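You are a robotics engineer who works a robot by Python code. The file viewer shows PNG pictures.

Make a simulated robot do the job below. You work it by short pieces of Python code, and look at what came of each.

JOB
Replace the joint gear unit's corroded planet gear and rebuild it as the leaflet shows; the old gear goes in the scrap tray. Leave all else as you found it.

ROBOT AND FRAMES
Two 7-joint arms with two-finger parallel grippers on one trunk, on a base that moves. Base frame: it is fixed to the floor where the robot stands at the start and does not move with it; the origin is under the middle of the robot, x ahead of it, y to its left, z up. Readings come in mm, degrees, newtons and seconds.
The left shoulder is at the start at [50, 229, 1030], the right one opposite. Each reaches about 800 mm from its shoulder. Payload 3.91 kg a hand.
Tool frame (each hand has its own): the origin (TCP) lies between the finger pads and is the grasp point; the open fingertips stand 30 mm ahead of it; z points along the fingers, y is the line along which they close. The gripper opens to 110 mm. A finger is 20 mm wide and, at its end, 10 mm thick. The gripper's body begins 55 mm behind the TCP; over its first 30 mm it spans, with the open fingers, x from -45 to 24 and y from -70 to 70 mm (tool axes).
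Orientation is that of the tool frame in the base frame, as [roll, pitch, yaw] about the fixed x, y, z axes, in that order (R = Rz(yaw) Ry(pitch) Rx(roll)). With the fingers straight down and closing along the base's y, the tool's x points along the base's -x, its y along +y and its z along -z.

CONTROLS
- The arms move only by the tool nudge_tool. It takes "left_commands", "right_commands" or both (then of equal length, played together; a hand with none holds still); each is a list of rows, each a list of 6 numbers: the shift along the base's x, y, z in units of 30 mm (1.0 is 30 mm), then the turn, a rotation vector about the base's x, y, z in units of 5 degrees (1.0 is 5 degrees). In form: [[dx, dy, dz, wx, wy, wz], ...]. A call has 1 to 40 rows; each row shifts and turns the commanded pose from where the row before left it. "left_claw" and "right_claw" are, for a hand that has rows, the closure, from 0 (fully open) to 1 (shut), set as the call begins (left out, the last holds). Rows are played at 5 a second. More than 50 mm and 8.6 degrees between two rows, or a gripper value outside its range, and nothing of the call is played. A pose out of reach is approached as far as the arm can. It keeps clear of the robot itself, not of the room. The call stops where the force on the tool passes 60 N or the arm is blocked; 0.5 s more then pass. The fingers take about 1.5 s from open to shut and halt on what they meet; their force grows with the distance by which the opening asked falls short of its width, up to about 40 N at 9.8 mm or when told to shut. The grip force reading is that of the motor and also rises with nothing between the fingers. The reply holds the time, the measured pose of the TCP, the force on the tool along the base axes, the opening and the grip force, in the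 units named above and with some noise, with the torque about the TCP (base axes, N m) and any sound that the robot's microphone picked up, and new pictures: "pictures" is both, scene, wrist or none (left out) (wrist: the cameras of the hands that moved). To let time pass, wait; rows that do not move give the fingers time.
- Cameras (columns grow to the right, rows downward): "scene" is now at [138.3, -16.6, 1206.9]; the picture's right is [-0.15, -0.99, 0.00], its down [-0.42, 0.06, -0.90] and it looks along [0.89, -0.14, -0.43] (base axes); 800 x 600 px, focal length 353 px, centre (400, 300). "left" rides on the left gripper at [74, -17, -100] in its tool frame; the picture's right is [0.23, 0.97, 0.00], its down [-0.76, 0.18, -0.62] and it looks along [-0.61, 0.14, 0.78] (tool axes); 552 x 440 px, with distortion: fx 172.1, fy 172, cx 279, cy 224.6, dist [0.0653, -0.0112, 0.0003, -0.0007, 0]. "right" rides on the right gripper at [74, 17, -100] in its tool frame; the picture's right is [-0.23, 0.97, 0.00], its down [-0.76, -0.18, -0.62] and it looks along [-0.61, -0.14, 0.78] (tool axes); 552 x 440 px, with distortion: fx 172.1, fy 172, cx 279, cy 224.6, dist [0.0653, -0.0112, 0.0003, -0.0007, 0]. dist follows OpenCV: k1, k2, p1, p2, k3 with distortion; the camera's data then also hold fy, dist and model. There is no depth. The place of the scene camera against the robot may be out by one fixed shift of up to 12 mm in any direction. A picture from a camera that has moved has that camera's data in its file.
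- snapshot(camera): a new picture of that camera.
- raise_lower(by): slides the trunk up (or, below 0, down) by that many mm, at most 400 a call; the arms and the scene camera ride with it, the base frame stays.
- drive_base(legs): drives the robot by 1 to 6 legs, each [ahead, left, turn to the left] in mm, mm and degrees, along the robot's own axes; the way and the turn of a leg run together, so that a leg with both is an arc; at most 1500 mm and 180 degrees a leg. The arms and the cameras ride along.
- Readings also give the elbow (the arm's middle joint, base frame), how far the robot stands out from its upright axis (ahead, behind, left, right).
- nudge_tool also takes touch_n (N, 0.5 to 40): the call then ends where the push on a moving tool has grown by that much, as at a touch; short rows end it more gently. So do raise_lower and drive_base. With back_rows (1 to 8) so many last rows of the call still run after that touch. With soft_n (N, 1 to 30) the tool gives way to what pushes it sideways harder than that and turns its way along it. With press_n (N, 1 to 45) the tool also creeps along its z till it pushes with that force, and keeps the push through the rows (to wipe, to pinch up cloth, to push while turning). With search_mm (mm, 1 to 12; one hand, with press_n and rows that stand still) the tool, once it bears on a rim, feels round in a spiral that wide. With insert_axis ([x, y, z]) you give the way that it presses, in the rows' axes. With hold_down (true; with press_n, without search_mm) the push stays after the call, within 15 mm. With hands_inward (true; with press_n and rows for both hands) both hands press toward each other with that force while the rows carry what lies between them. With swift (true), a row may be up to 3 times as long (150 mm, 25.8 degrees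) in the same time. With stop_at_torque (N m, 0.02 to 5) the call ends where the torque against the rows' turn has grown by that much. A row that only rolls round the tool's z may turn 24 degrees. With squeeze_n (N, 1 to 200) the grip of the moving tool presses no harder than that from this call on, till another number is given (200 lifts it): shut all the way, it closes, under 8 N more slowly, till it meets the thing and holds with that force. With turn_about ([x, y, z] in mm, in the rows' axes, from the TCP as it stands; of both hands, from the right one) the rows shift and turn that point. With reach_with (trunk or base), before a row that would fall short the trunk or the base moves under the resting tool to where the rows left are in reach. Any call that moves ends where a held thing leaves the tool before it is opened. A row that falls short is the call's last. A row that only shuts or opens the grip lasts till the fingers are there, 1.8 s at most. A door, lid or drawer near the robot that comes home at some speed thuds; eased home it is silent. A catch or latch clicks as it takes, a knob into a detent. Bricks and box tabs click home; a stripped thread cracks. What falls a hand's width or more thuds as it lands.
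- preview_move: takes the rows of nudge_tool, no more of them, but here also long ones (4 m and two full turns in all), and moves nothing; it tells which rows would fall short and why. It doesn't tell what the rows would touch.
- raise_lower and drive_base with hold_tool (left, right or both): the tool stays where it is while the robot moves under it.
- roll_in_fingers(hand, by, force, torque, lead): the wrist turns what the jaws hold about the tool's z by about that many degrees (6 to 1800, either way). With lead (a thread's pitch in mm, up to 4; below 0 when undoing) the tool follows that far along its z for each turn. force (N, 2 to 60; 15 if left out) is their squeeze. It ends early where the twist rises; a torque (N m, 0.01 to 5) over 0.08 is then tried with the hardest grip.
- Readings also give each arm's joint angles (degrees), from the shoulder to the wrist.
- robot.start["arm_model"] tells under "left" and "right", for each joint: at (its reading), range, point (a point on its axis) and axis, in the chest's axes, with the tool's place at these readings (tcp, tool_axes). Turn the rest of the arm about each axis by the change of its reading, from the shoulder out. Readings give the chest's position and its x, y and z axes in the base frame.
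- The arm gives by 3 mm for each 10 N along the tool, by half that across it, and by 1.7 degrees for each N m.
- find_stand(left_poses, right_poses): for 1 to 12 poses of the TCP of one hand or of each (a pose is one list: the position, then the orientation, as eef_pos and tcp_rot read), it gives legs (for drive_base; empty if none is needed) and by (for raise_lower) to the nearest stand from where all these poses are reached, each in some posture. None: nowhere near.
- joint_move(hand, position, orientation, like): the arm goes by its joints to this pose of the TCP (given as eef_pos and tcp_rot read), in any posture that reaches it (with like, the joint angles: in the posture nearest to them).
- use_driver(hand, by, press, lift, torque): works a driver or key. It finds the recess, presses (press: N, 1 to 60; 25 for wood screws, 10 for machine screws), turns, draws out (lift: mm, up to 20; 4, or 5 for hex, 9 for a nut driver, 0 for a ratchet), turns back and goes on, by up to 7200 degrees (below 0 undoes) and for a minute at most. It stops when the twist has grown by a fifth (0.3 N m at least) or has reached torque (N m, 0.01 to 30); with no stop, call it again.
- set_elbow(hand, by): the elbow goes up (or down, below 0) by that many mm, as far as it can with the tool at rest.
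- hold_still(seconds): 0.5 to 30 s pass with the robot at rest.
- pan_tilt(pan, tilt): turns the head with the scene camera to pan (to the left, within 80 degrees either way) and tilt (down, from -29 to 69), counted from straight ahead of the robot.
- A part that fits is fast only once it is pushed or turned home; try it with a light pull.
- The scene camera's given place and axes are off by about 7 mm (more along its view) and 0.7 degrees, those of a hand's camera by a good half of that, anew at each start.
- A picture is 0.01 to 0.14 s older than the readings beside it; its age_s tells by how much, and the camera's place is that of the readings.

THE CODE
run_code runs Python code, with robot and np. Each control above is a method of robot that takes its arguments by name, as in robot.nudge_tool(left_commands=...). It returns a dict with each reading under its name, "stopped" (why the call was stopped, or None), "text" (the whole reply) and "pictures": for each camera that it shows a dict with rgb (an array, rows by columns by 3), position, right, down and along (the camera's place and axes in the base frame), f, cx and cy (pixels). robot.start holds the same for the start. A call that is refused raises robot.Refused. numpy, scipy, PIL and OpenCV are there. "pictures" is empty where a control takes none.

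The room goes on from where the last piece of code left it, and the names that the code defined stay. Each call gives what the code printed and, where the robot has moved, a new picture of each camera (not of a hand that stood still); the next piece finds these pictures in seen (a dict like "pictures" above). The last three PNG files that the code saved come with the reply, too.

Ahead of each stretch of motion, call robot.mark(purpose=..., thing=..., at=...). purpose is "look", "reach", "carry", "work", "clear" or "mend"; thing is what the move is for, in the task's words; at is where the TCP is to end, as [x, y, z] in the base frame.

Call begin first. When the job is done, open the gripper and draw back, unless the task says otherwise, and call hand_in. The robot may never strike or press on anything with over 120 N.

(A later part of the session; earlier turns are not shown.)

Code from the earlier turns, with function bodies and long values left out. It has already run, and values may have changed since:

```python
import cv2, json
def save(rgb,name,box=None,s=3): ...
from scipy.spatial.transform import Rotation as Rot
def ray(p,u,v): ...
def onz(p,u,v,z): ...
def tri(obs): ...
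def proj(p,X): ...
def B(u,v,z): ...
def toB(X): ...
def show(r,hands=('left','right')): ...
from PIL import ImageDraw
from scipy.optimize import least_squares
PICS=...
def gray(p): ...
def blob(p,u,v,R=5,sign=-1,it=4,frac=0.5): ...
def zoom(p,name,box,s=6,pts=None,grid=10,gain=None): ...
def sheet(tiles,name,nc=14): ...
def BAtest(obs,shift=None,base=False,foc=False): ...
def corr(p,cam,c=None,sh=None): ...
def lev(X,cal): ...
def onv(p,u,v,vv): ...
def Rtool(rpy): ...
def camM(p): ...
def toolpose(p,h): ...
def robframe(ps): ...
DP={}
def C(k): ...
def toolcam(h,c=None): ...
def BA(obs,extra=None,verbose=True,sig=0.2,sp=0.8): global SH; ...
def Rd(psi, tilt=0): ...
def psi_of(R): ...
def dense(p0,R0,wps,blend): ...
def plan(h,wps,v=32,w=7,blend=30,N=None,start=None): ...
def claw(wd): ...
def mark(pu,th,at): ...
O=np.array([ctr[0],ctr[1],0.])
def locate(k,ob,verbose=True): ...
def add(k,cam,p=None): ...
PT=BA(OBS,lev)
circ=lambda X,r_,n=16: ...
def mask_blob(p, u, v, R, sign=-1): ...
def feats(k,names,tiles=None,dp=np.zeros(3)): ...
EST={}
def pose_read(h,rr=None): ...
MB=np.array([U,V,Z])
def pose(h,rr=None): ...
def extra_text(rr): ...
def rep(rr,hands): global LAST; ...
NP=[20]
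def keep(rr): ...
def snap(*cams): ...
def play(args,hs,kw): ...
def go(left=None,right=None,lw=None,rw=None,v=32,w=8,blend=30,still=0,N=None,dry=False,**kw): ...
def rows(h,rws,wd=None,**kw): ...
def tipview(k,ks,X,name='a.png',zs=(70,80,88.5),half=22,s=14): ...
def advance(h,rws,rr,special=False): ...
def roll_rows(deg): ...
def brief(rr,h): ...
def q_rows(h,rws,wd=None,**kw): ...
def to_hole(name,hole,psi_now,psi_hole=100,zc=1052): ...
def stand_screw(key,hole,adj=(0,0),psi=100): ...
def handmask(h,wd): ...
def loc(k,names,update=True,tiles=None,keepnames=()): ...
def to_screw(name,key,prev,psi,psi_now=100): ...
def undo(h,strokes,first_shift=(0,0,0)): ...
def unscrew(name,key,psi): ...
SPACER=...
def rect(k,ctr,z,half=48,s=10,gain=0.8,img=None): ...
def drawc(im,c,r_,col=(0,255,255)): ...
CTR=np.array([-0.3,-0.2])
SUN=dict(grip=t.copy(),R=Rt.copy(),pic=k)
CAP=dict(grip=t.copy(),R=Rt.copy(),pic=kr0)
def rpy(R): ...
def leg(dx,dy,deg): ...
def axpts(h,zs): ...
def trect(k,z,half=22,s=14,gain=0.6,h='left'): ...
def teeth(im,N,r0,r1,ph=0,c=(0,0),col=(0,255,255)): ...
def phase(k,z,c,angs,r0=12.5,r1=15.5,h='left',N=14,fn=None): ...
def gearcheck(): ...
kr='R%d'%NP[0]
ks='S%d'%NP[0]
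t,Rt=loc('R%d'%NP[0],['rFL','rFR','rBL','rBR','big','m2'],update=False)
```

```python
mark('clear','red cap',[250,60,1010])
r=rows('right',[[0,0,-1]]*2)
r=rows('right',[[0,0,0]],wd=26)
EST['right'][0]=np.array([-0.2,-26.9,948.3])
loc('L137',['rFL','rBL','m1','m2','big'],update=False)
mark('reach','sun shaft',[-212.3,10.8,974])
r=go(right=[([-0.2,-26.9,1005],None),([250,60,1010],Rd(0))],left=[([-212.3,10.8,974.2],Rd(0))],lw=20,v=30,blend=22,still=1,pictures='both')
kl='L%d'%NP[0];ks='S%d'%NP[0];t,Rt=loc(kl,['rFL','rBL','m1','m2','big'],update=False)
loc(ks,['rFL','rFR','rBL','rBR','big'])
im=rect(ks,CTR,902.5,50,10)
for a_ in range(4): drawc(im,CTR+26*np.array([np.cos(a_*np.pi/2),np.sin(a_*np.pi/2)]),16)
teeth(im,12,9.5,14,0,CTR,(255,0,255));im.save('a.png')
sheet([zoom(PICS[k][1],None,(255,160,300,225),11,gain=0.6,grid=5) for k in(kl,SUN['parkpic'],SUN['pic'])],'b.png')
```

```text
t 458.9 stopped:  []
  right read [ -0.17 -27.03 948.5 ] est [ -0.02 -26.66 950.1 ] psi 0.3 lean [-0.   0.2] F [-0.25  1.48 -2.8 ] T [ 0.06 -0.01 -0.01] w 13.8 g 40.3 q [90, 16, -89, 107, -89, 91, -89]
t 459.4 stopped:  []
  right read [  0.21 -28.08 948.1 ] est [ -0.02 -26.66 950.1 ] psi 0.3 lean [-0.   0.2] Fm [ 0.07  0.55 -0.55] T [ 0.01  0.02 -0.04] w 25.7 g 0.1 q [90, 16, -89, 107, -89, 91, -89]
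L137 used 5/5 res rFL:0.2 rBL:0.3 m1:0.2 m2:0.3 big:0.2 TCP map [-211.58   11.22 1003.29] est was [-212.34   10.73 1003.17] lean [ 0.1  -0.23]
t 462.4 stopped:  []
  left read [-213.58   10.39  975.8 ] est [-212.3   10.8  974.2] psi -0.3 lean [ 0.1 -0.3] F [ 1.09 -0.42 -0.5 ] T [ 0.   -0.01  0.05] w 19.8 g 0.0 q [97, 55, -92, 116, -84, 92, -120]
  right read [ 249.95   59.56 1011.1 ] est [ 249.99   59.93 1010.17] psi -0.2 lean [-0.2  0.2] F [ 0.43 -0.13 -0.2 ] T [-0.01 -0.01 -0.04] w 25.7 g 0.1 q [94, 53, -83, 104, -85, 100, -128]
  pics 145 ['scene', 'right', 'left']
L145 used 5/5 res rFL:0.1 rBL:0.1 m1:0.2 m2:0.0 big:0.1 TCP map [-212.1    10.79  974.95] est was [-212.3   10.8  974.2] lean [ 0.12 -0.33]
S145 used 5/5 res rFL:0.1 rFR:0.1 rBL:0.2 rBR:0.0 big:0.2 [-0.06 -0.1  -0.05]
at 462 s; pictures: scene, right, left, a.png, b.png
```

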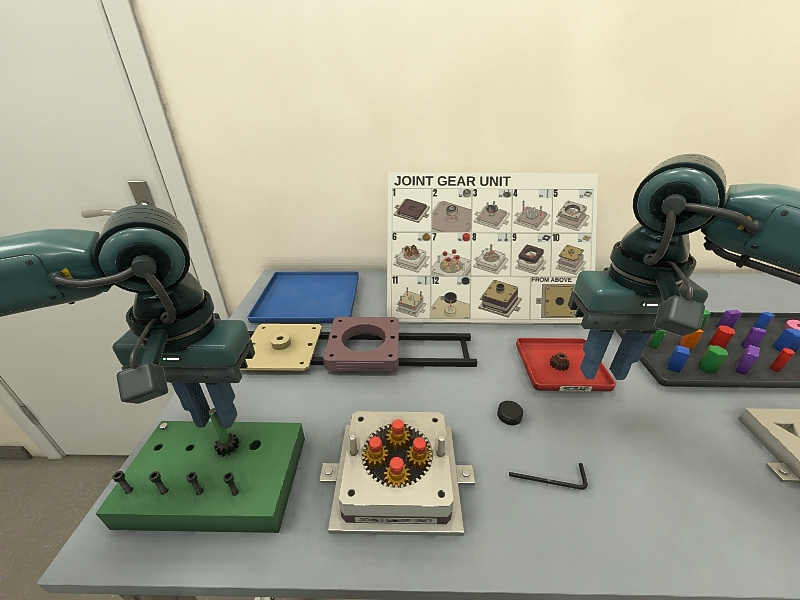

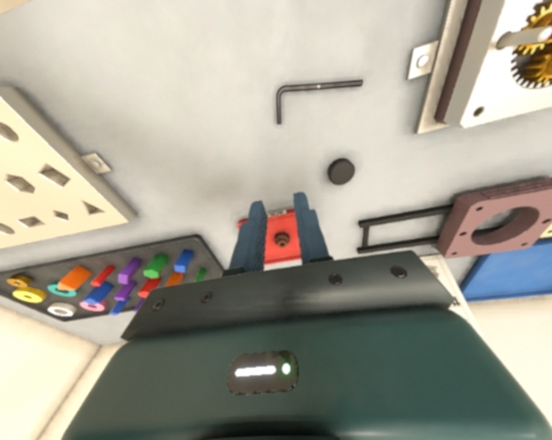

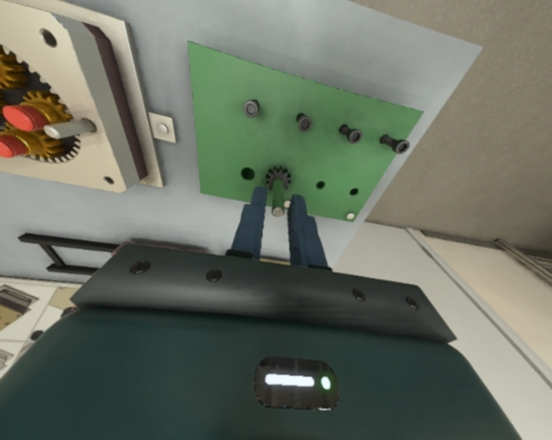

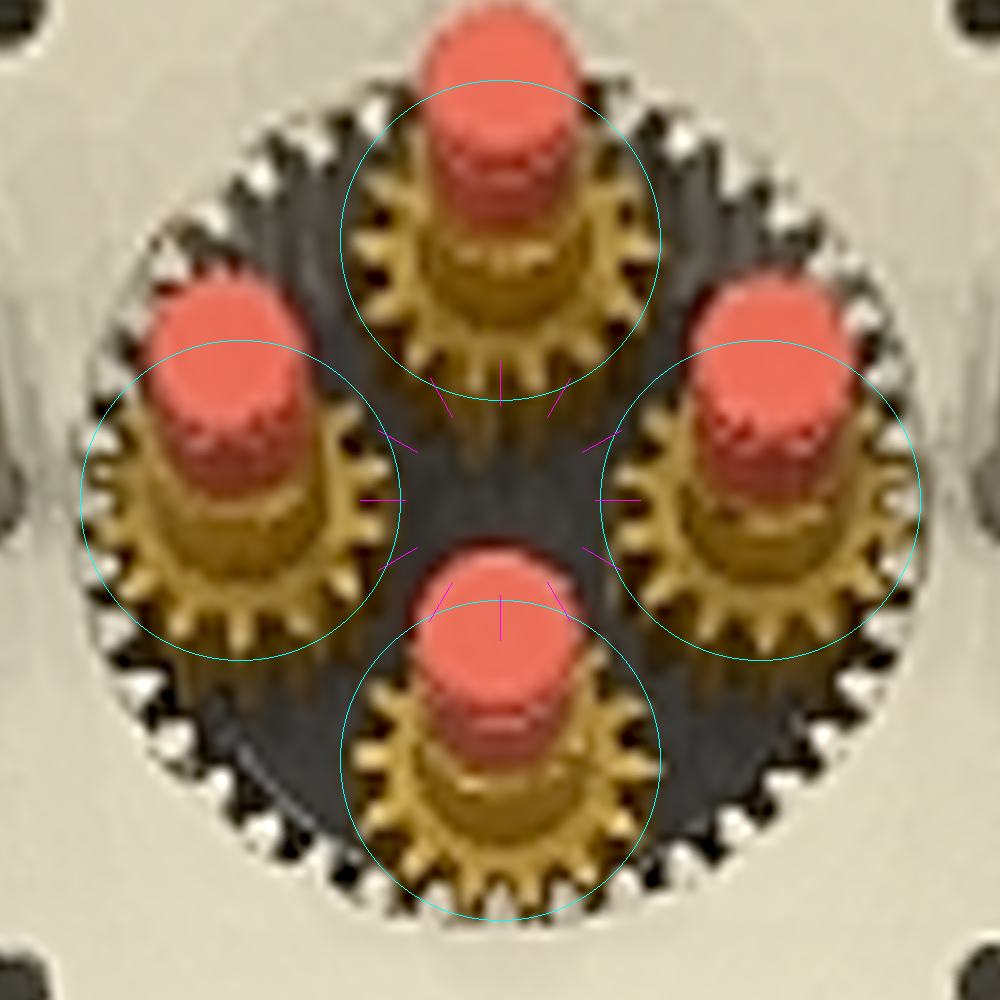

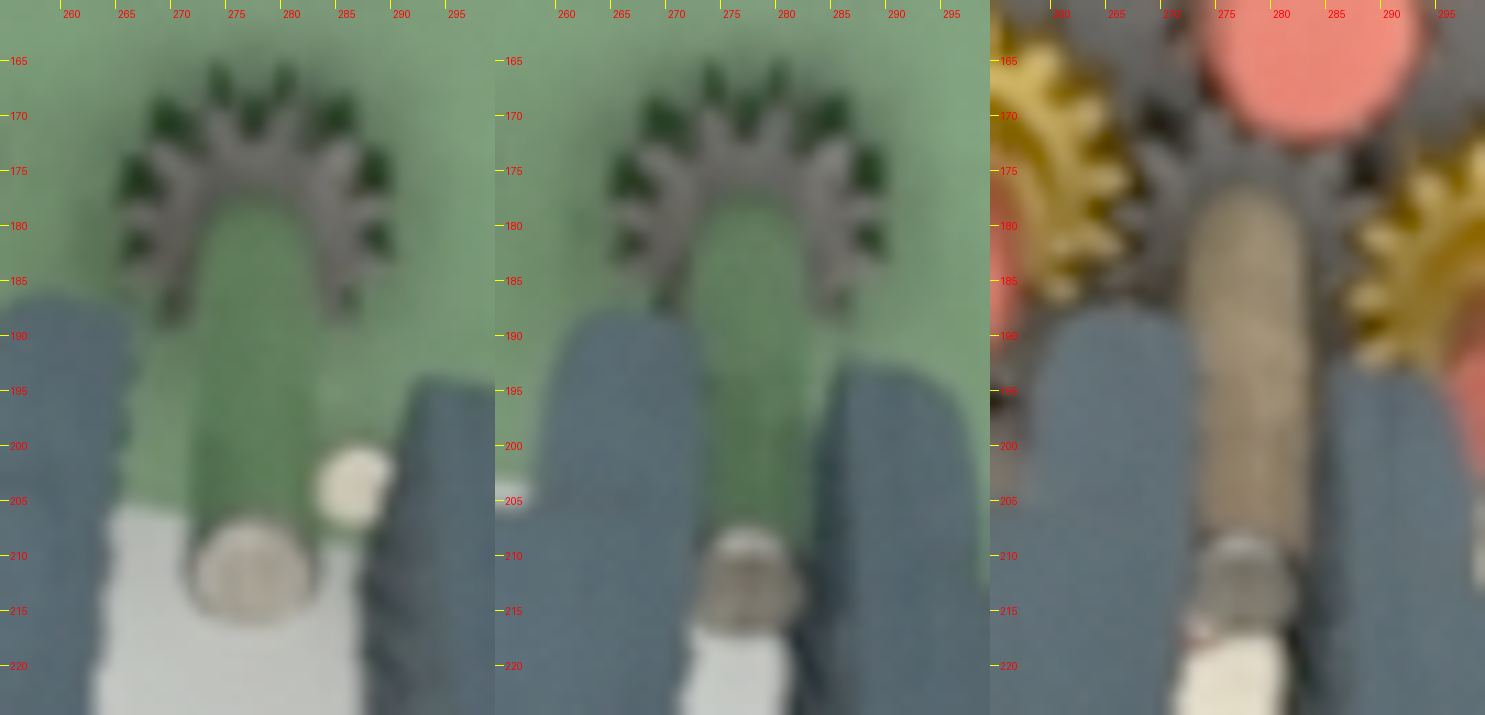

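```python
EST['left'][0]=t.copy()
r=rows('left',[[0,0,-0.6,0.2,0,0.2],[0,0,0],[0,0,0]],wd=0,pictures='wrist')
mark('carry','sun shaft',[-0.2,0,972.7])
p=EST['left'][0]
r=go(left=[([p[0],p[1],1036],None),([-0.2,0,1036],Rd(0)),([-0.2,0,1011],Rd(0))],v=26,blend=20,still=2,pictures='both')
kl='L%d'%NP[0];ks='S%d'%NP[0];t,Rt=loc(kl,['rFL','rFR','rBL','rBR','m1','m2','big'],update=False);loc(ks,['rFL','rFR','rBL','rBR','m1','big'])
print(psi_of(Rt),'ref',SUN['grip'],psi_of(SUN['R']))
gb=lambda img:-img.mean(2)
tl=[]
for k in(kl,'L%d'%(NP[0]-1),SUN['parkpic'],SUN['pic']):
    im=trect(k,70.2,18,11);teeth(im,12,11,17);tl.append(im)
im=rect(ks,CTR,t[2]-70.2,18,11,gain=0.6);teeth(im,12,11,17,0,CTR);tl.append(im)
sheet(tl,'a.png',3)
```

```text
t 463.3 stopped:  []
  left read [-211.84   11.5   974.  ] est [-212.1    10.79  974.35] psi 0.2 lean [0.1 0. ] Fm [-0.08  0.05 -0.01] T [-0.04  0.    0.01] w 8.4 g 40.2 q [97, 55, -92, 116, -85, 92, -120]
  pics 146 ['left']
t 466.6 stopped:  []
  left read [   0.74   -0.81 1011.8 ] est [  -0.06   -0.12 1011.12] psi 0.1 lean [0.1 0. ] Fm [-0.04  0.23 -0.46] T [0.02 0.01 0.04] w 8.4 g 40.3 q [101, 17, -90, 101, -79, 91, -96]
  pics 147 ['scene', 'left']
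L147 used 6/6 res rFL:0.4 rFR:0.3 rBR:0.2 m1:0.3 m2:0.1 big:0.0 TCP map [   1.9     1.34 1011.36] est was [  -0.06   -0.12 1011.12] lean [0.06 0.07]
S147 used 6/6 res rFL:0.0 rFR:0.3 rBL:0.2 rBR:0.2 m1:0.2 big:0.2 [-0.11 -0.07 -0.21]
-0.005892482513530695 ref [ -0.2  -0.  972.7] -0.09286743026353861
at 467 s; pictures: scene, left, a.png
```

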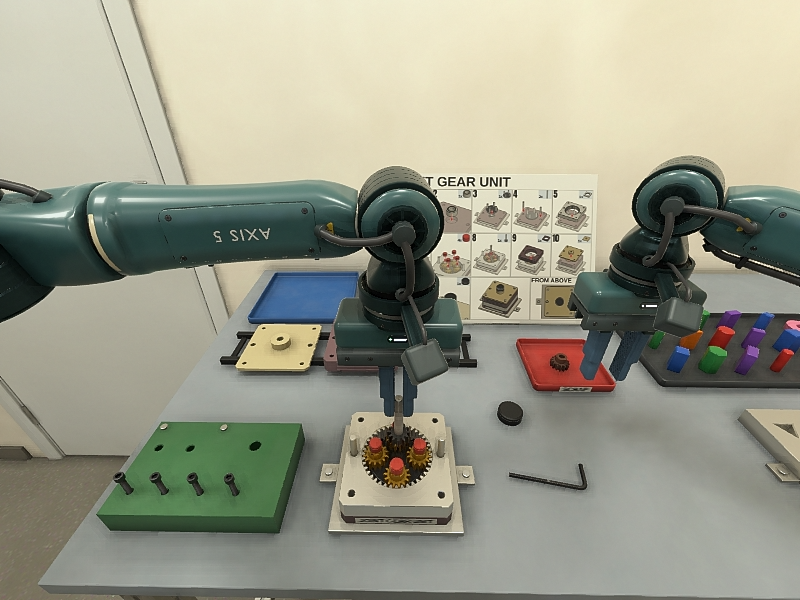

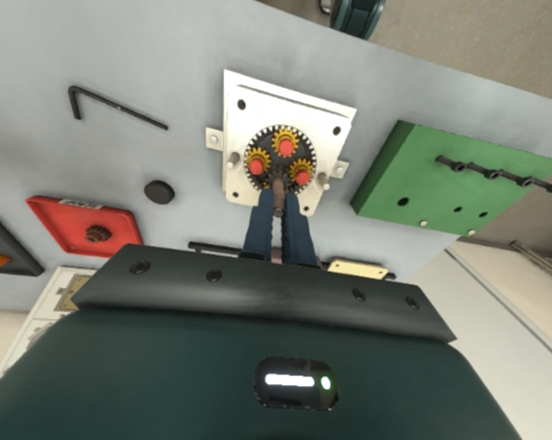

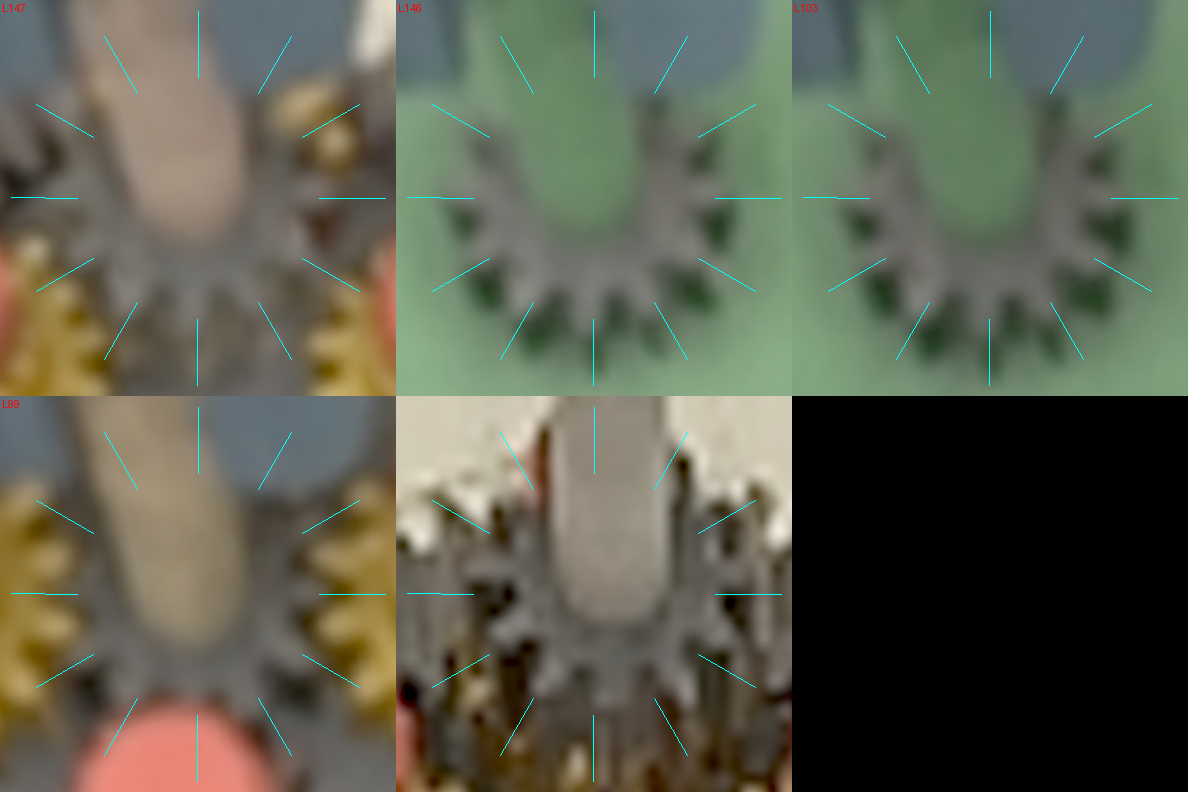

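```python
r=rows('left',[[-0.8,-0.6,-2],[-0.8,-0.6,-3],[0,0,-4],[0,0,-4],[0,0,-4],[0,0,-3],[0,0,-2],[0,0,0]],touch_n=3,pictures='both')
def suncheck():
    kl='L%d'%NP[0];ks='S%d'%NP[0];t,Rt=loc(kl,['rFL','rFR','rBL','rBR','m1','m2','big'],update=False);loc(ks,['rFL','rFR','rBL','rBR','m1','big'])
    tl=[]
    for k,z in((kl,t[2]-70.2),(ks,t[2]-70.2),(SUN['pic'],902.5)):
        im=rect(k,CTR,z,22,11,gain=0.6);teeth(im,12,11,17,0,CTR);drawc(im,CTR,5);tl.append(im)
    sheet(tl,'a.png',3);return t,Rt
t,Rt=suncheck()
```

```text
t 468.5 stopped:  []
  left read [ -0.8   -0.67 988.9 ] est [ -1.66  -1.32 989.12] psi 0.2 lean [0.1 0. ] F [ 0.23 -0.16 -0.4 ] T [0.02 0.01 0.02] w 8.4 g 39.6 q [99, 18, -91, 103, -82, 90, -95]
  pics 148 ['scene', 'left']
L148 used 6/6 res rFL:0.5 rFR:0.2 rBR:0.3 m1:0.1 m2:0.2 big:0.1 TCP map [ -0.49  -0.72 988.64] est was [ -1.66  -1.32 989.12] lean [ 0.1  -0.06]
S148 used 6/6 res rFL:0.1 rFR:0.3 rBL:0.2 rBR:0.2 m1:0.2 big:0.1 [-0.12 -0.02 -0.27]
at 469 s; pictures: scene, left, a.png
```

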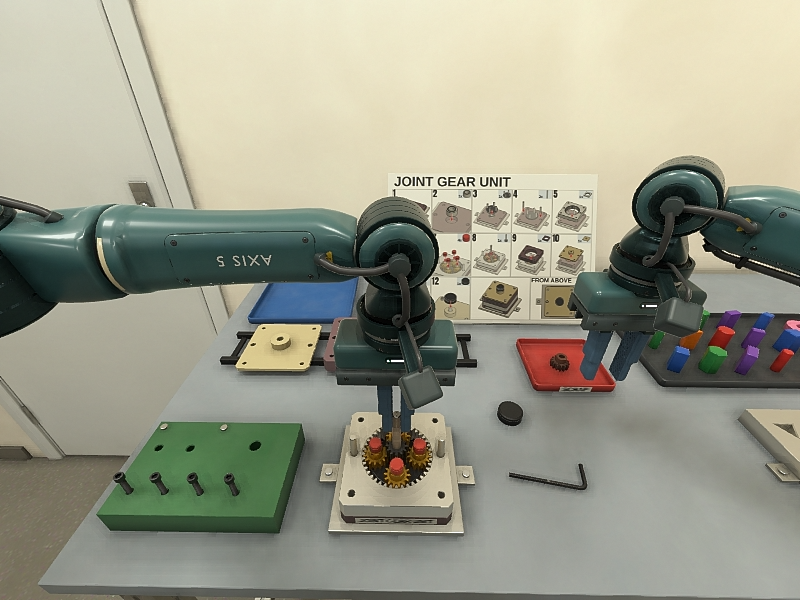

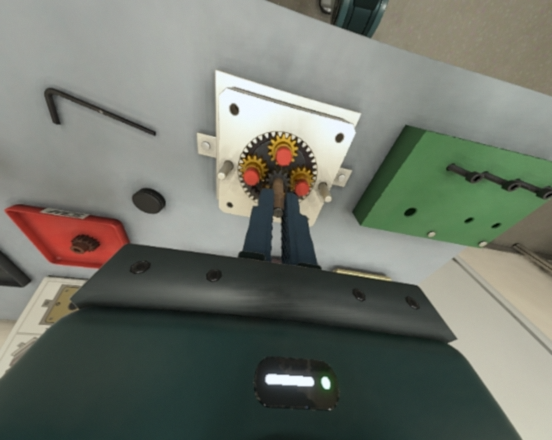

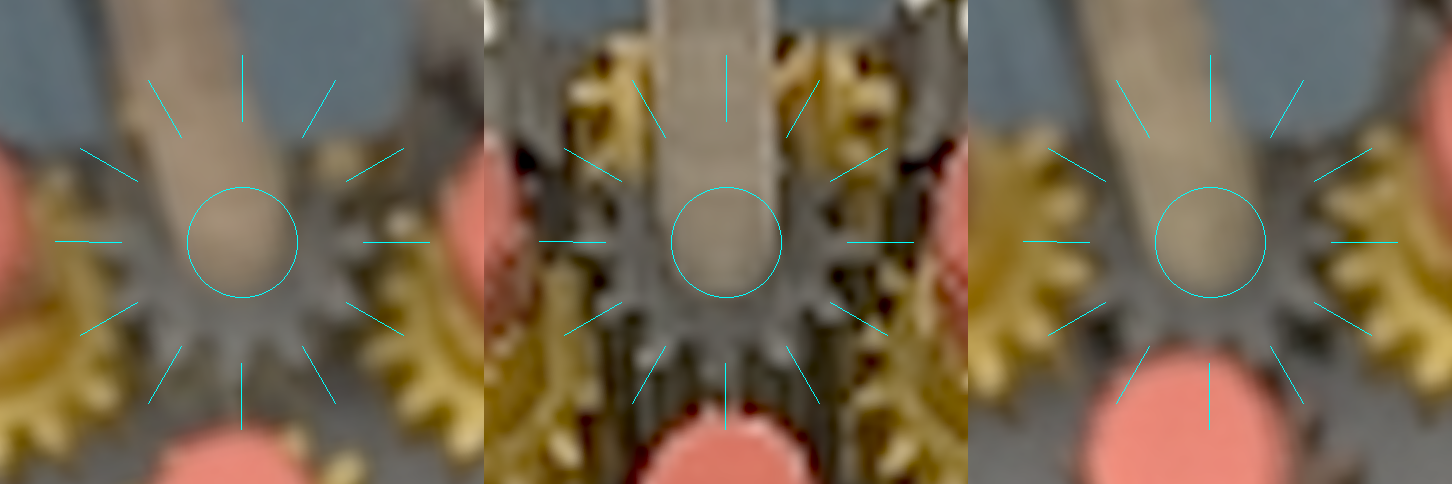

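```python
r=rows('left',[[0.6,0.4,-1]]+[[0,0,-1]]*6+[[0,0,-1.5]]*10,touch_n=3,pictures='both')
t,Rt=suncheck()
```

```text
t 470.9 stopped: stopped in row 9 (left hand): the force on the tool changed by as much as was asked; the commanded pose now li []
  left read [ -1.38   0.35 982.5 ] est [ -1.06  -0.92 982.5 ] psi 0.2 lean [0.1 0. ] F [-0.79 -0.13  0.  ] T [-0.02 -0.03  0.01] w 8.4 g 40.0 q [98, 18, -92, 103, -82, 89, -95]
  pics 149 ['scene', 'left']
L149 used 6/6 res rFL:0.5 rFR:0.2 rBR:0.3 m1:0.3 m2:0.1 big:0.2 TCP map [ -0.61   0.07 982.62] est was [ -1.06  -0.92 982.5 ] lean [ 0.1  -0.03]
S149 used 6/6 res rFL:0.0 rFR:0.2 rBL:0.2 rBR:0.2 m1:0.2 big:0.1 [-0.07 -0.09 -0.12]
at 471 s; pictures: scene, left, a.png
```

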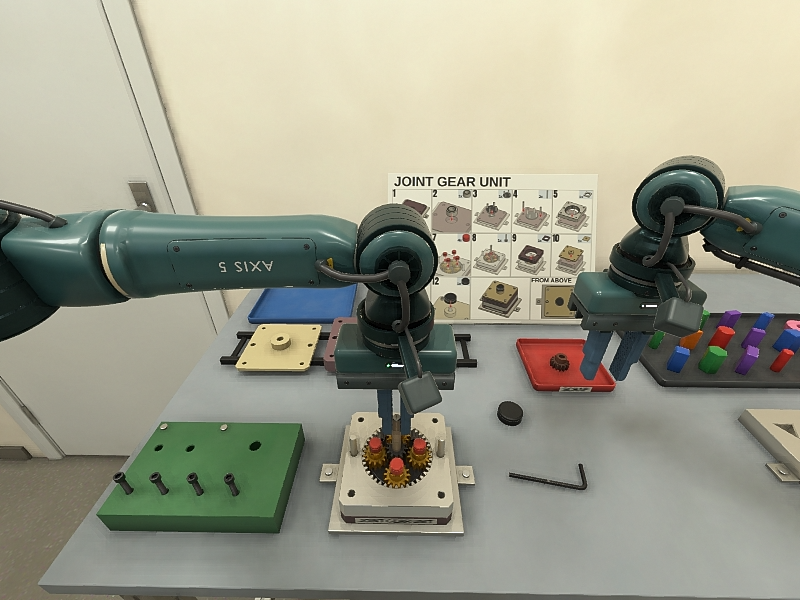

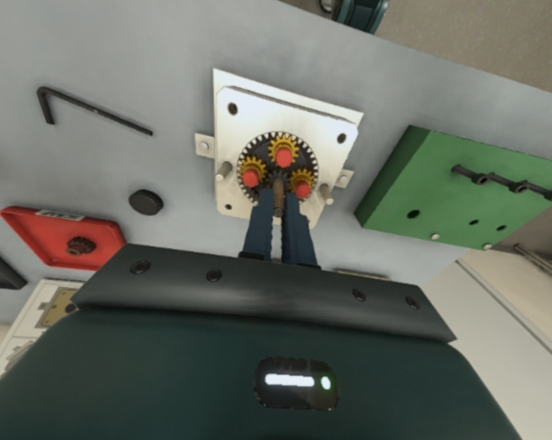

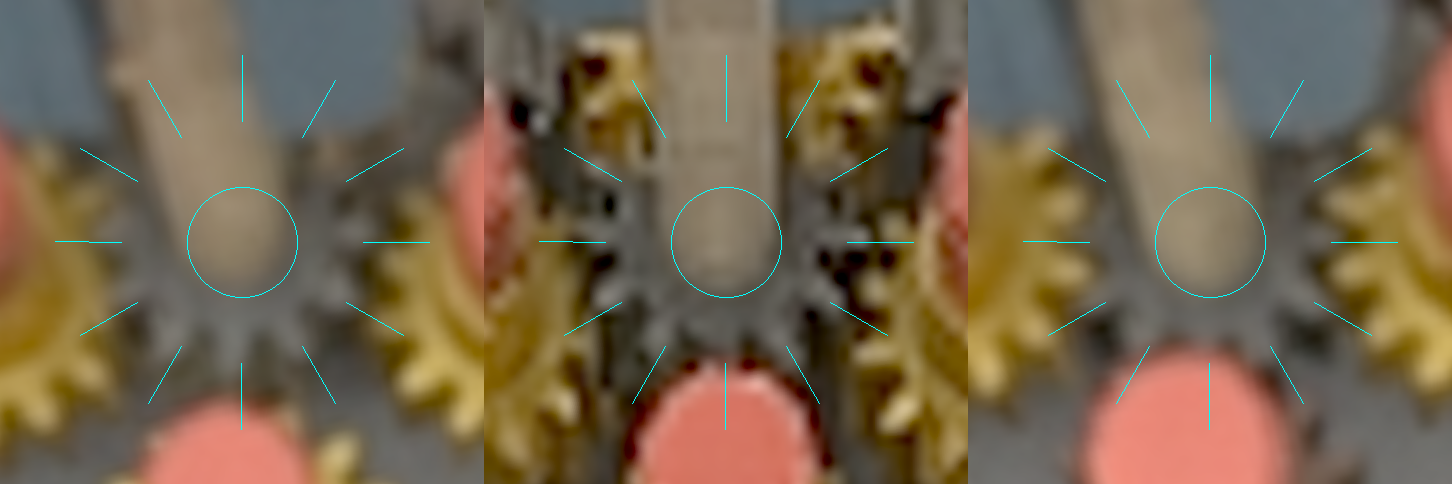

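```python
r=rows('left',[[0.6,0,0.3],[0.6,0,-0.3,0,0,2],[0,0,-0.5,0,0,-2],[0,0,-0.5,0,0,-2],[0,0,-0.7,0,0,2]]+[[0,0,-1.3]]*10,touch_n=4,pictures='both')
t,Rt=suncheck()
```

```text
t 474.3 stopped: stopped in row 15 (left hand): the force on the tool changed by as much as was asked; the commanded pose now l []
  left read [  0.02  -1.34 973.  ] est [  0.14  -0.92 973.  ] psi -0.0 lean [0.  0.1] F [-0.84  0.77  0.5 ] T [-0.01  0.01  0.02] w 8.4 g 40.6 q [97, 18, -92, 103, -83, 88, -95]
  pics 150 ['scene', 'left']
L150 used 6/6 res rFL:0.6 rFR:0.1 rBR:0.5 m1:0.2 m2:0.1 big:0.1 TCP map [  0.33  -0.71 972.83] est was [  0.14  -0.92 973.  ] lean [0.13 0.05]
S150 used 6/6 res rFL:0.1 rFR:0.2 rBL:0.2 rBR:0.1 m1:0.2 big:0.1 [-0.09 -0.07 -0.06]
at 474 s; pictures: scene, left, a.png
```

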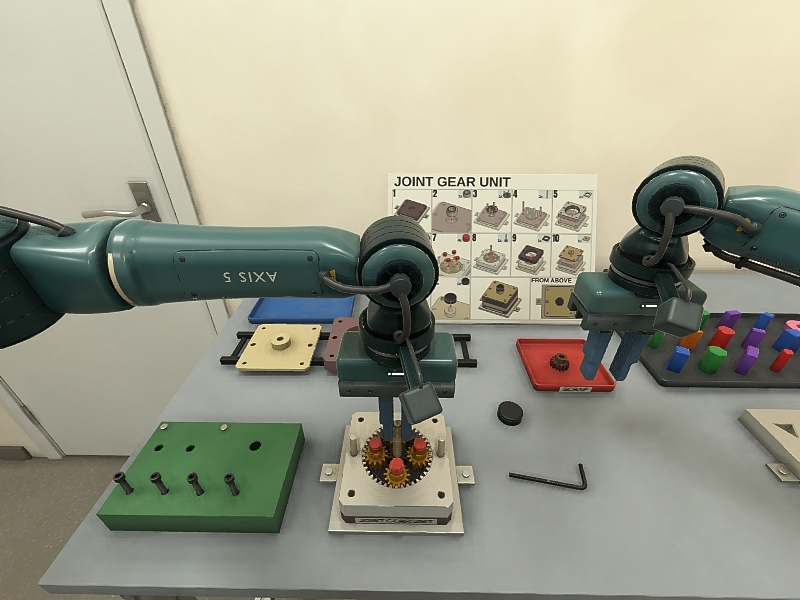

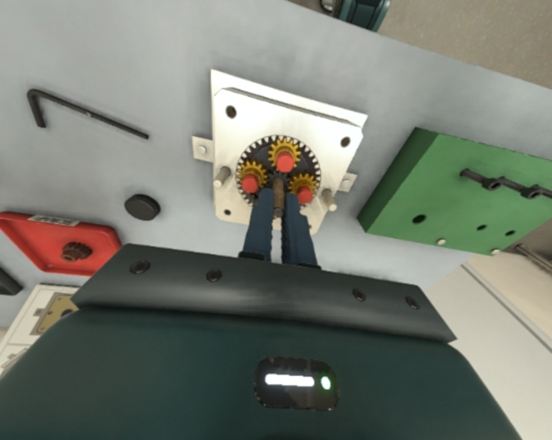

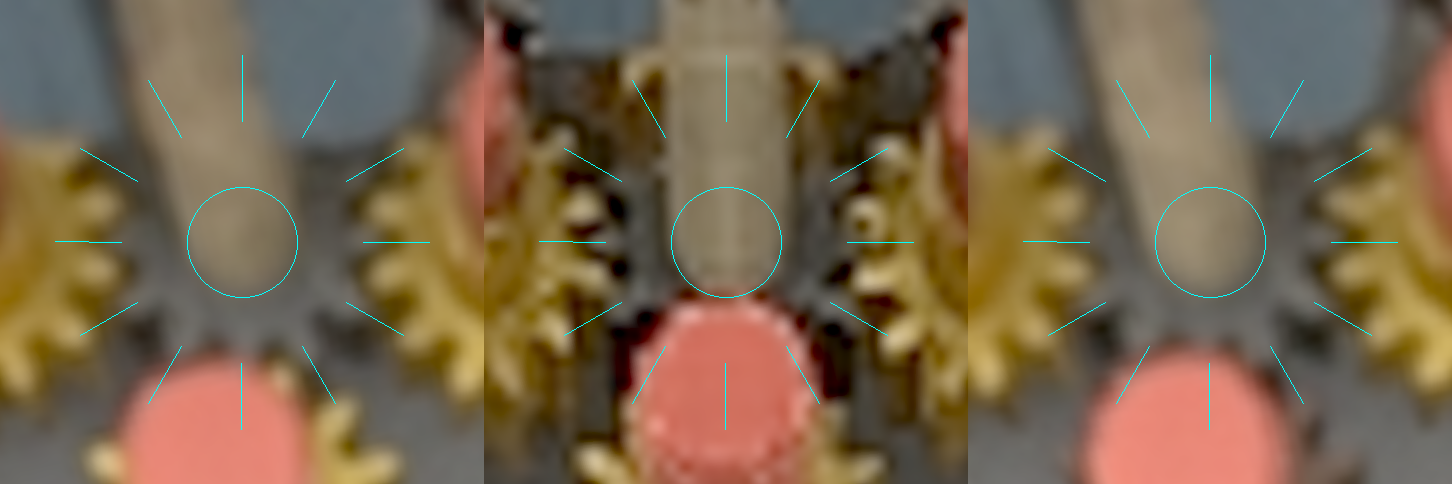

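```python
EST['left'][0]=np.array([0.2,-0.7,972.8])
mark('clear','sun shaft',[0,-0.7,1010])
r=rows('left',[[0,0,0]],wd=20)
mark('reach','spacer housing',list(SPACER['park']))
px,py,pz=SPACER['park']
r=go(left=[([0.2,-0.7,1015],Rd(3)),([px,py,990],Rd(43)),([px,py,936],Rd(45))],lw=52,v=30,blend=25,still=2,pictures='both')
PL={'FL':(-49,-49),'FR':(49,-49),'BL':(-49,49),'BR':(49,49),'DL':(-52,0),'DR':(52,0)}
def platefit(k,ctr,names,yaw=0,free='xyzw',tiles=None,c=None,R0=np.eye(3)):
    # pose of a plate's top face from its holes, in the frame of the picture's (corrected) camera
    c=c or C(k);p=PICS[k][1];x=np.r_[ctr,yaw,0,0].astype(float)
    def pts(x): return O+(np.array([[*PL[n],0.] for n in names])@Rot.from_euler('xyz',[x[4],x[5],x[3]],degrees=True).as_matrix().T+x[:3])@MB
    for it in range(2):
        uv=[]
        for X,n in zip(pts(x),names):
            u,v=proj(c,X)[0];rr=np.linalg.norm(proj(c,circ(X,5 if n[0]=='D' else 3.8))-[u,v],axis=1).max()
            uv.append(mask_blob(p,u,v,rr+1.5))
        uv=np.array(uv);x0=x.copy() if it==0 else x0
        sd=np.array([5,5,5 if 'z' in free else .01,3,3 if 'r' in free else .001,3 if 'r' in free else .001])
        s=least_squares(lambda y:np.r_[((proj(c,pts(y))-uv)/.2).ravel(),(y-x0)/sd],x,loss='soft_l1',f_scale=2);x=s.x
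    if tiles is not None:
        for (u,v),n in zip(uv,names):
            t_=zoom(p,None,(int(u)-12,int(v)-12,int(u)+13,int(v)+13),4,[(u,v)],grid=0);ImageDraw.Draw(t_).text((1,1),k+n,fill=(255,0,0));tiles.append(t_)
    return x,np.linalg.norm(proj(c,pts(x))-uv,axis=1)
tl=[]
for k in('L%d'%NP[0],'L95'):
    x,e=platefit(k,[-64.7,234,892.5],['FL','FR','BR','DR'],tiles=tl);t,Rt=toolpose(PICS[k][1],'left')
    print(k,x,e,'TCP - plate',toB(t)-x[:3],'psi-yaw',psi_of(Rt)-x[3])
sheet(tl,'a.png')
print('in unit',SPACER['grip']-[-0.3,-0.2,926.5],psi_of(SPACER['R']))
```

```text
t 474.9 stopped:  []
  left read [  0.02  -1.34 972.9 ] est [  0.2  -0.7 972.8] psi -0.0 lean [0.  0.1] Fm [-0.01 -0.09  0.27] T [ 0.02 -0.01  0.  ] w 19.5 g 0.0 q [97, 18, -92, 103, -83, 88, -95]
t 478.0 stopped:  []
  left read [-108.06  190.85  934.5 ] est [-107.88  191.09  935.77] psi 45.0 lean [ 0.14 -0.14] Fm [ 0.05 -0.13 -0.21] T [ 0.   -0.01 -0.01] w 51.4 g 0.1 q [92, 17, -95, 59, -86, 87, -94]
  pics 152 ['scene', 'left']
L152 [-65.69 235.19 892.66   0.74   0.    -0.  ] [0.12 0.1  0.05 0.08] TCP - plate [-41.93 -42.9   41.55] psi-yaw 44.11028031041795
L95 [-66.05 234.31 892.79   0.57   0.     0.  ] [0.17 0.14 0.13 0.08] TCP - plate [-42.22 -42.71  14.43] psi-yaw 44.29527251485515
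in unit [-42.47 -42.72  14.12] 44.74114548031764
at 478 s; pictures: scene, left, a.png
```

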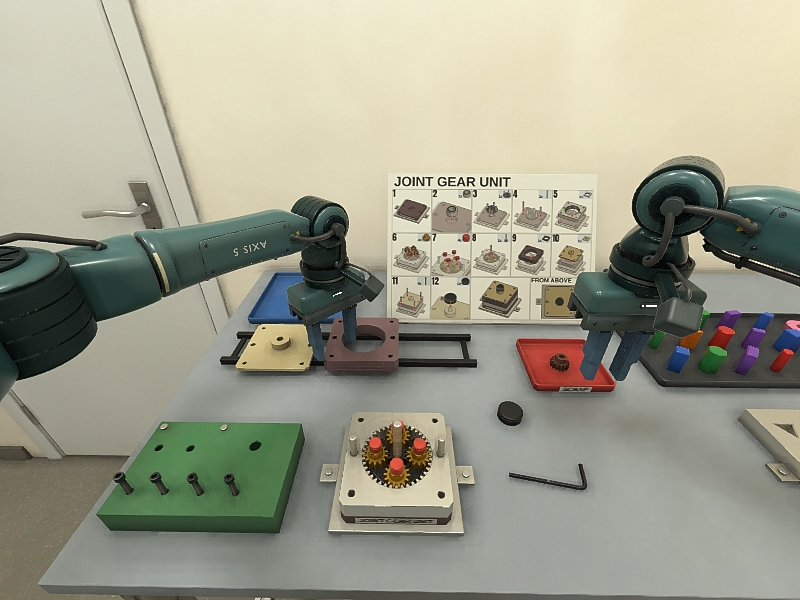

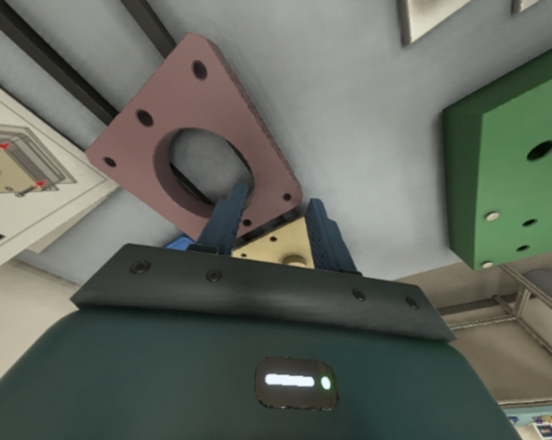

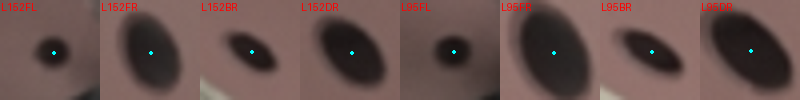

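```python
r=rows('left',[[-0.2,0.1,-3],[0,0,-6],[0,0,-7],[0,0,-6],[0,0,-3.5],[0,0,-1.7]],touch_n=4)
r=rows('left',[[0,0,0]]*2,wd=0,pictures='wrist')
k='L%d'%NP[0];x,e=platefit(k,[-64.7,234,892.5],['FL','FR','BR','DR']);t,Rt=toolpose(PICS[k][1],'left')
print(k,x,e,'TCP - plate',toB(t)-x[:3],'psi-yaw',psi_of(Rt)-x[3])
assert 43.5<r['left_width']<46
mark('carry','spacer housing',[-42.7,-42.9,940.6])
r=rows('left',[[0,0,1.5,0.2,-0.2,0],[0,0,3,0.2,-0.25,0],[0,0,5]]+[[0,0,0]]*0)
p=EST['left'][0];Rsp=Rot.from_rotvec(np.radians(np.array([0.45,-0.45,0])@MB)).as_matrix()@Rd(44.4)
r=go(left=[([p[0],p[1],975],None),([-70,90,1018],None),([-42.6,-42.9,1018],Rsp),([-42.6,-42.9,979],Rsp)],v=24,blend=22,still=2,pictures='both')
def spacercheck(names=('FL','FR','BR','DR')):
    kl='L%d'%NP[0];ks='S%d'%NP[0];loc(ks,['m1','m2','big']);z=pose_read('left')[0][2]-14.3
    t,Rt=toolpose(PICS[kl][1],'left');tl=[]
    x,e=platefit(kl,toB(t)+[42.3,42.7,-14.3],list(names),free='xyzwr',tiles=tl)
    print('hand cam: TCP - plate',toB(t)-x[:3],'yaw, tilt',x[3:],e,'psi',psi_of(Rt),'lean',np.degrees(MB@Rt[:,2])[:2])
    sheet(tl,'b.png');return kl,ks,x,t
kl,ks,x,t=spacercheck()
zoom(PICS[ks][1],'a.png',(320,365,470,535),7,gain=0.7)
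```

```text
t 479.7 stopped:  []
  left read [-107.29  191.09  907.9 ] est [-108.08  191.19  908.57] psi 45.0 lean [ 0.21 -0.07] F [ 0.54  0.4  -0.8 ] T [-0.02  0.01 -0.04] w 51.4 g 0.1 q [89, 17, -96, 59, -87, 84, -93]
t 480.7 stopped:  []
  left read [-107.77  191.51  907.9 ] est [-108.08  191.19  908.57] psi 45.1 lean [ 0.14 -0.14] Fm [-0.16  0.16  0.13] T [ 0.02  0.   -0.01] w 44.8 g 40.2 q [89, 17, -96, 59, -88, 84, -93]
  pics 154 ['left']
L154 [-66.34 234.32 894.03  -0.26   0.    -0.  ] [0.08 0.13 0.19 0.24] TCP - plate [-42.17 -42.57  14.42] psi-yaw 45.0883929434435
t 481.8 stopped:  []
  left read [-109.94  191.75  915.7 ] est [-108.08  191.19  918.07] psi 45.1 lean [ 0.07 -0.21] F [-0.08 -0.12 -7.6 ] T [-0.29  0.34  0.  ] w 44.8 g 39.2 q [90, 17, -95, 59, -87, 85, -93]
t 485.5 stopped:  []
  left read [-44.37 -43.28 976.5 ] est [-42.87 -42.96 978.62] psi 44.6 lean [0.71 0.56] Fm [ 0.78 -0.12 -6.55] T [-0.26  0.3  -0.01] w 44.8 g 39.6 q [100, 27, -93, 118, -82, 86, -46]
  pics 156 ['scene', 'left']
S156 used 3/3 res m1:0.1 m2:0.1 big:0.0 [ 0.25 -0.23  0.18]
hand cam: TCP - plate [-42.82 -42.71  13.84] yaw, tilt [-0.6   0.85  0.01] [0.03 0.07 0.13 0.2 ] psi 44.465686376070494 lean [0.68 0.54]
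at 486 s; pictures: scene, left, b.png, a.png
```

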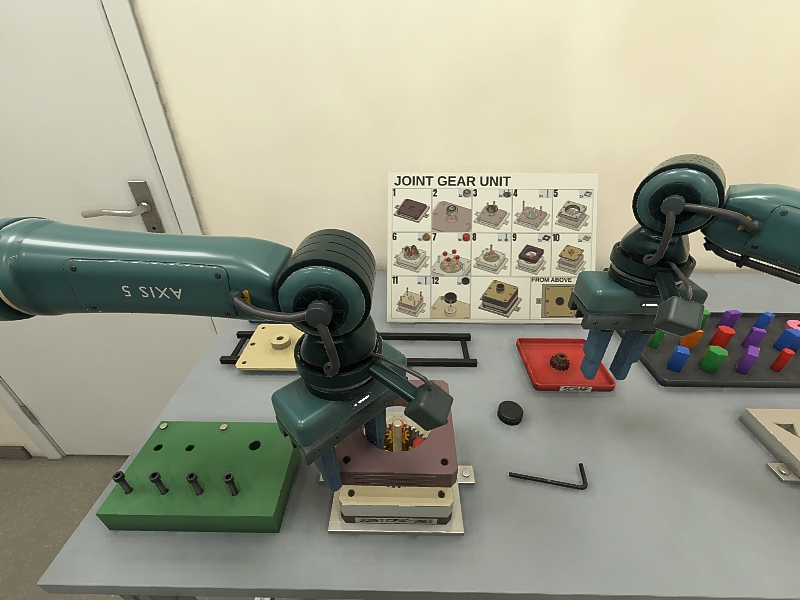

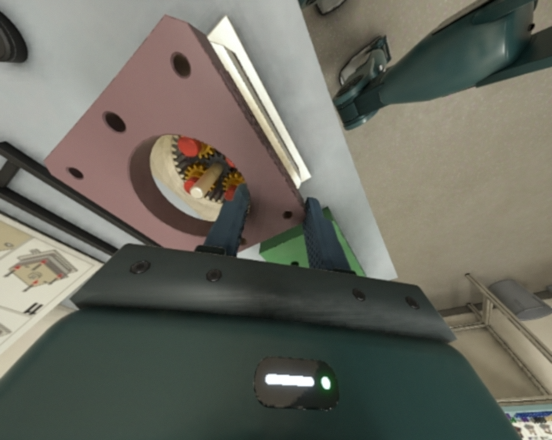

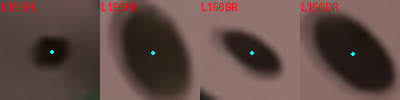

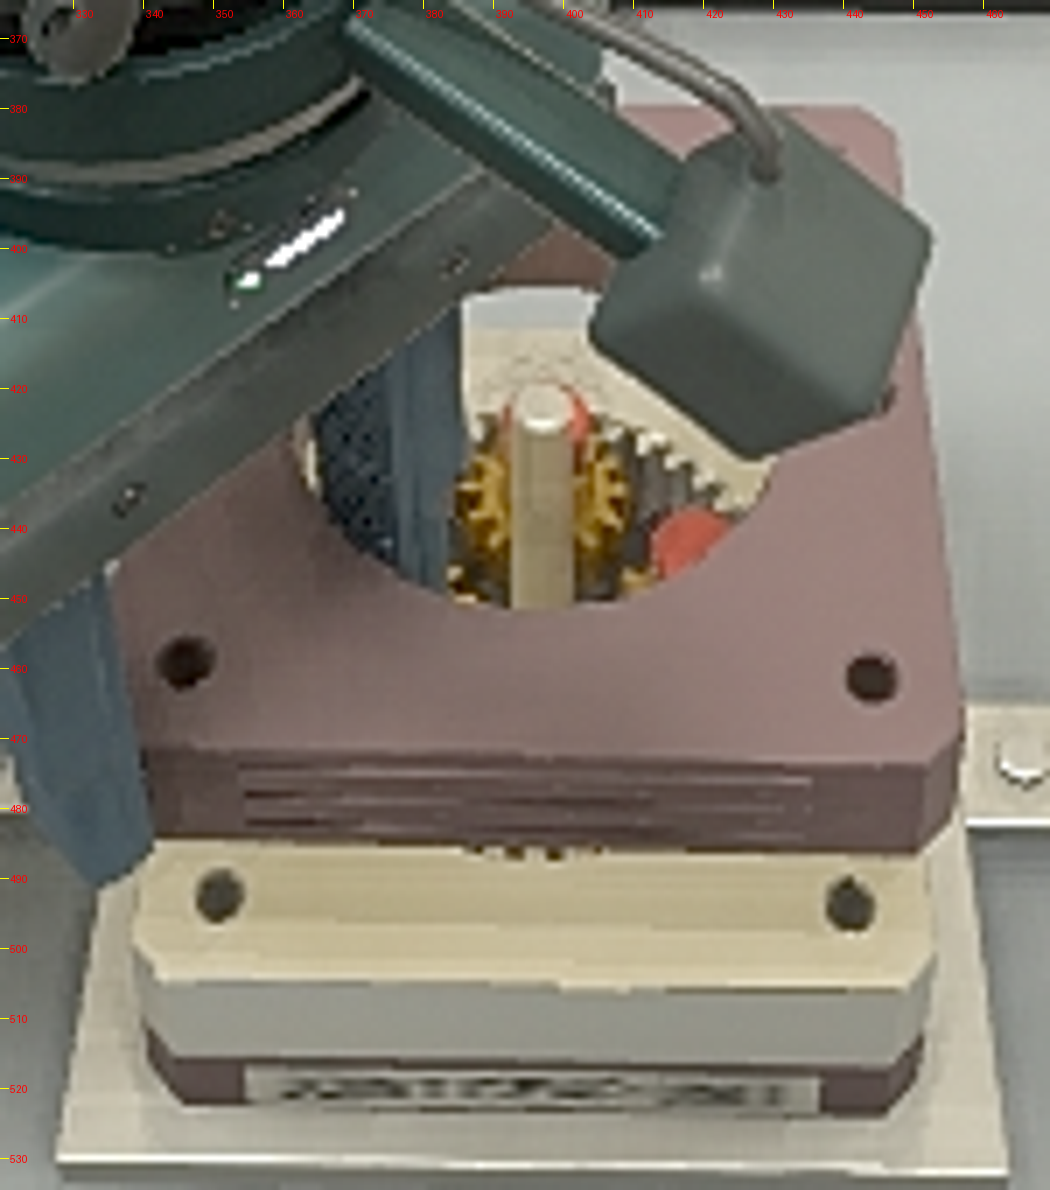

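```python
def corner(k,u,v,w=4):
    g=gray(PICS[k][1]).astype(np.float32);c=np.array([[[u,v]]],np.float32)
    cv2.cornerSubPix(g,c,(w,w),(-1,-1),(3,50,1e-3));return c[0,0]
loc(ks,['rFL','rFR','m1','m2','big'])
xs,e=platefit(ks,[-1,0,962.5],['FL','FR'],free='xyzw');print('scene: plate',xs,e)
pc={}
for n,X0 in dict(cFL=B(-70,-70,866),cFR=B(70,-70,866)).items():
    ob=[]
    for k in('L88','L89','L97','L117','L131','L147','L148','S145','S21'):
        u,v=proj(C(k),X0)[0];q=corner(k,u,v,5 if k[0]=='L' else 3);ob.append((C(k),*q))
    X,e=tri(ob);print(n,toB(X),e);pc[n]=X
tl=[]
def loc_corners(k):
    ob=[]
    DP.pop(k,None)
    for n in pc:
        PT[n]=pc[n];u,v=proj(C(k),pc[n])[0];q=corner(k,u,v,5);ob.append((k,n,*q))
        tl.append(zoom(PICS[k][1],None,(int(u)-12,int(v)-12,int(u)+13,int(v)+13),6,[q],grid=0))
    return ob
for k in('L90','L91',kl):
    old=DP.get(k);ob=loc_corners(k);d=locate(k,ob,False);print(k,'TCP by corners',toB(toolpose(PICS[k][1],'left')[0]+d),'before',None if old is None else toB(toolpose(PICS[k][1],'left')[0]+old))
sheet(tl,'a.png')
```

```text
S156 used 5/5 res rFL:0.1 rFR:0.0 m1:0.1 m2:0.1 big:0.1 [-0.05  0.04 -0.26]
scene: plate [ -0.37  -0.24 962.56  -0.5   -0.     0.  ] [0. 0.]
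cFL [-71.42 -70.43 870.07] [0.8, 0.5, 1.1, 0.6, 0.8, 1.2, 0.9, 2.4, 2.4]
cFR [ 71.68 -70.01 867.37] [2.0, 0.5, 1.7, 2.0, 2.3, 1.9, 1.9, 1.9, 1.9]
Traceback (most recent call last):
  File "code93", line 22, in <module>
    old=DP.get(k);ob=loc_corners(k);d=locate(k,ob,False);print(k,'TCP by corners',toB(toolpose(PICS[k][1],'left')[0]+d),'before',None if old is None else toB(toolpose(PICS[k][1],'left')[0]+old))
                     ~~~~~~~~~~~^^^
  File "code93", line 18, in loc_corners
    PT[n]=pc[n];u,v=proj(C(k),pc[n])[0];q=corner(k,u,v,5);ob.append((k,n,*q))
                                          ~~~~~~^^^^^^^^^
  File "code93", line 4, in corner
    cv2.cornerSubPix(g,c,(w,w),(-1,-1),(3,50,1e-3));return c[0,0]
    ~~~~~~~~~~~~~~~~^^^^^^^^^^^^^^^^^^^^^^^^^^^^^^^
cv2.error: OpenCV(4.12.0) /io/opencv/modules/imgproc/src/cornersubpix.cpp:99: error: (-215:Assertion failed) Rect(0, 0, src.cols, src.rows).contains(cT) in function 'cornerSubPix'
at 486 s; pictures: none, as the robot has not moved
```

```python
r=rows('left',[[0.3,-0.15,-1,-0.25,0.2,0.25],[0.2,-0.15,-1,-0.25,0.2,0.25]]+[[0,0,-1.2]]*6,touch_n=4,pictures='both')
kl,ks,x,t=spacercheck()
loc(ks,['rFL','rFR','m1','m2','big']);xs,e=platefit(ks,[-0.3,0,pose_read('left')[0][2]-14],['FL','FR'],free='xyzw');print('scene: plate',xs,e)
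```

```text
t 487.5 stopped:  []
  left read [-41.61 -43.42 968.6 ] est [-42.37 -43.26 969.42] psi 45.0 lean [ 0.14 -0.  ] F [ 0.28 -0.46 -6.7 ] T [-0.28  0.26  0.  ] w 44.8 g 39.4 q [99, 26, -94, 117, -83, 86, -45]
  pics 157 ['scene', 'left']
S157 used 3/3 res m1:0.1 m2:0.1 big:0.0 [ 0.3  -0.31  0.38]
hand cam: TCP - plate [-42.24 -42.94  14.69] yaw, tilt [-0.11  0.26  0.41] [0.05 0.1  0.18 0.27] psi 44.99790599807403 lean [0.1  0.05]
S157 used 3/5 res rFL:2.5 rFR:2.4 m1:0.4 m2:0.5 big:0.5 [ 0.3  -0.31  0.38]
scene: plate [  1.37  -0.55 955.89  -0.44  -0.     0.  ] [0.01 0.01]
at 488 s; pictures: scene, left, b.png
```

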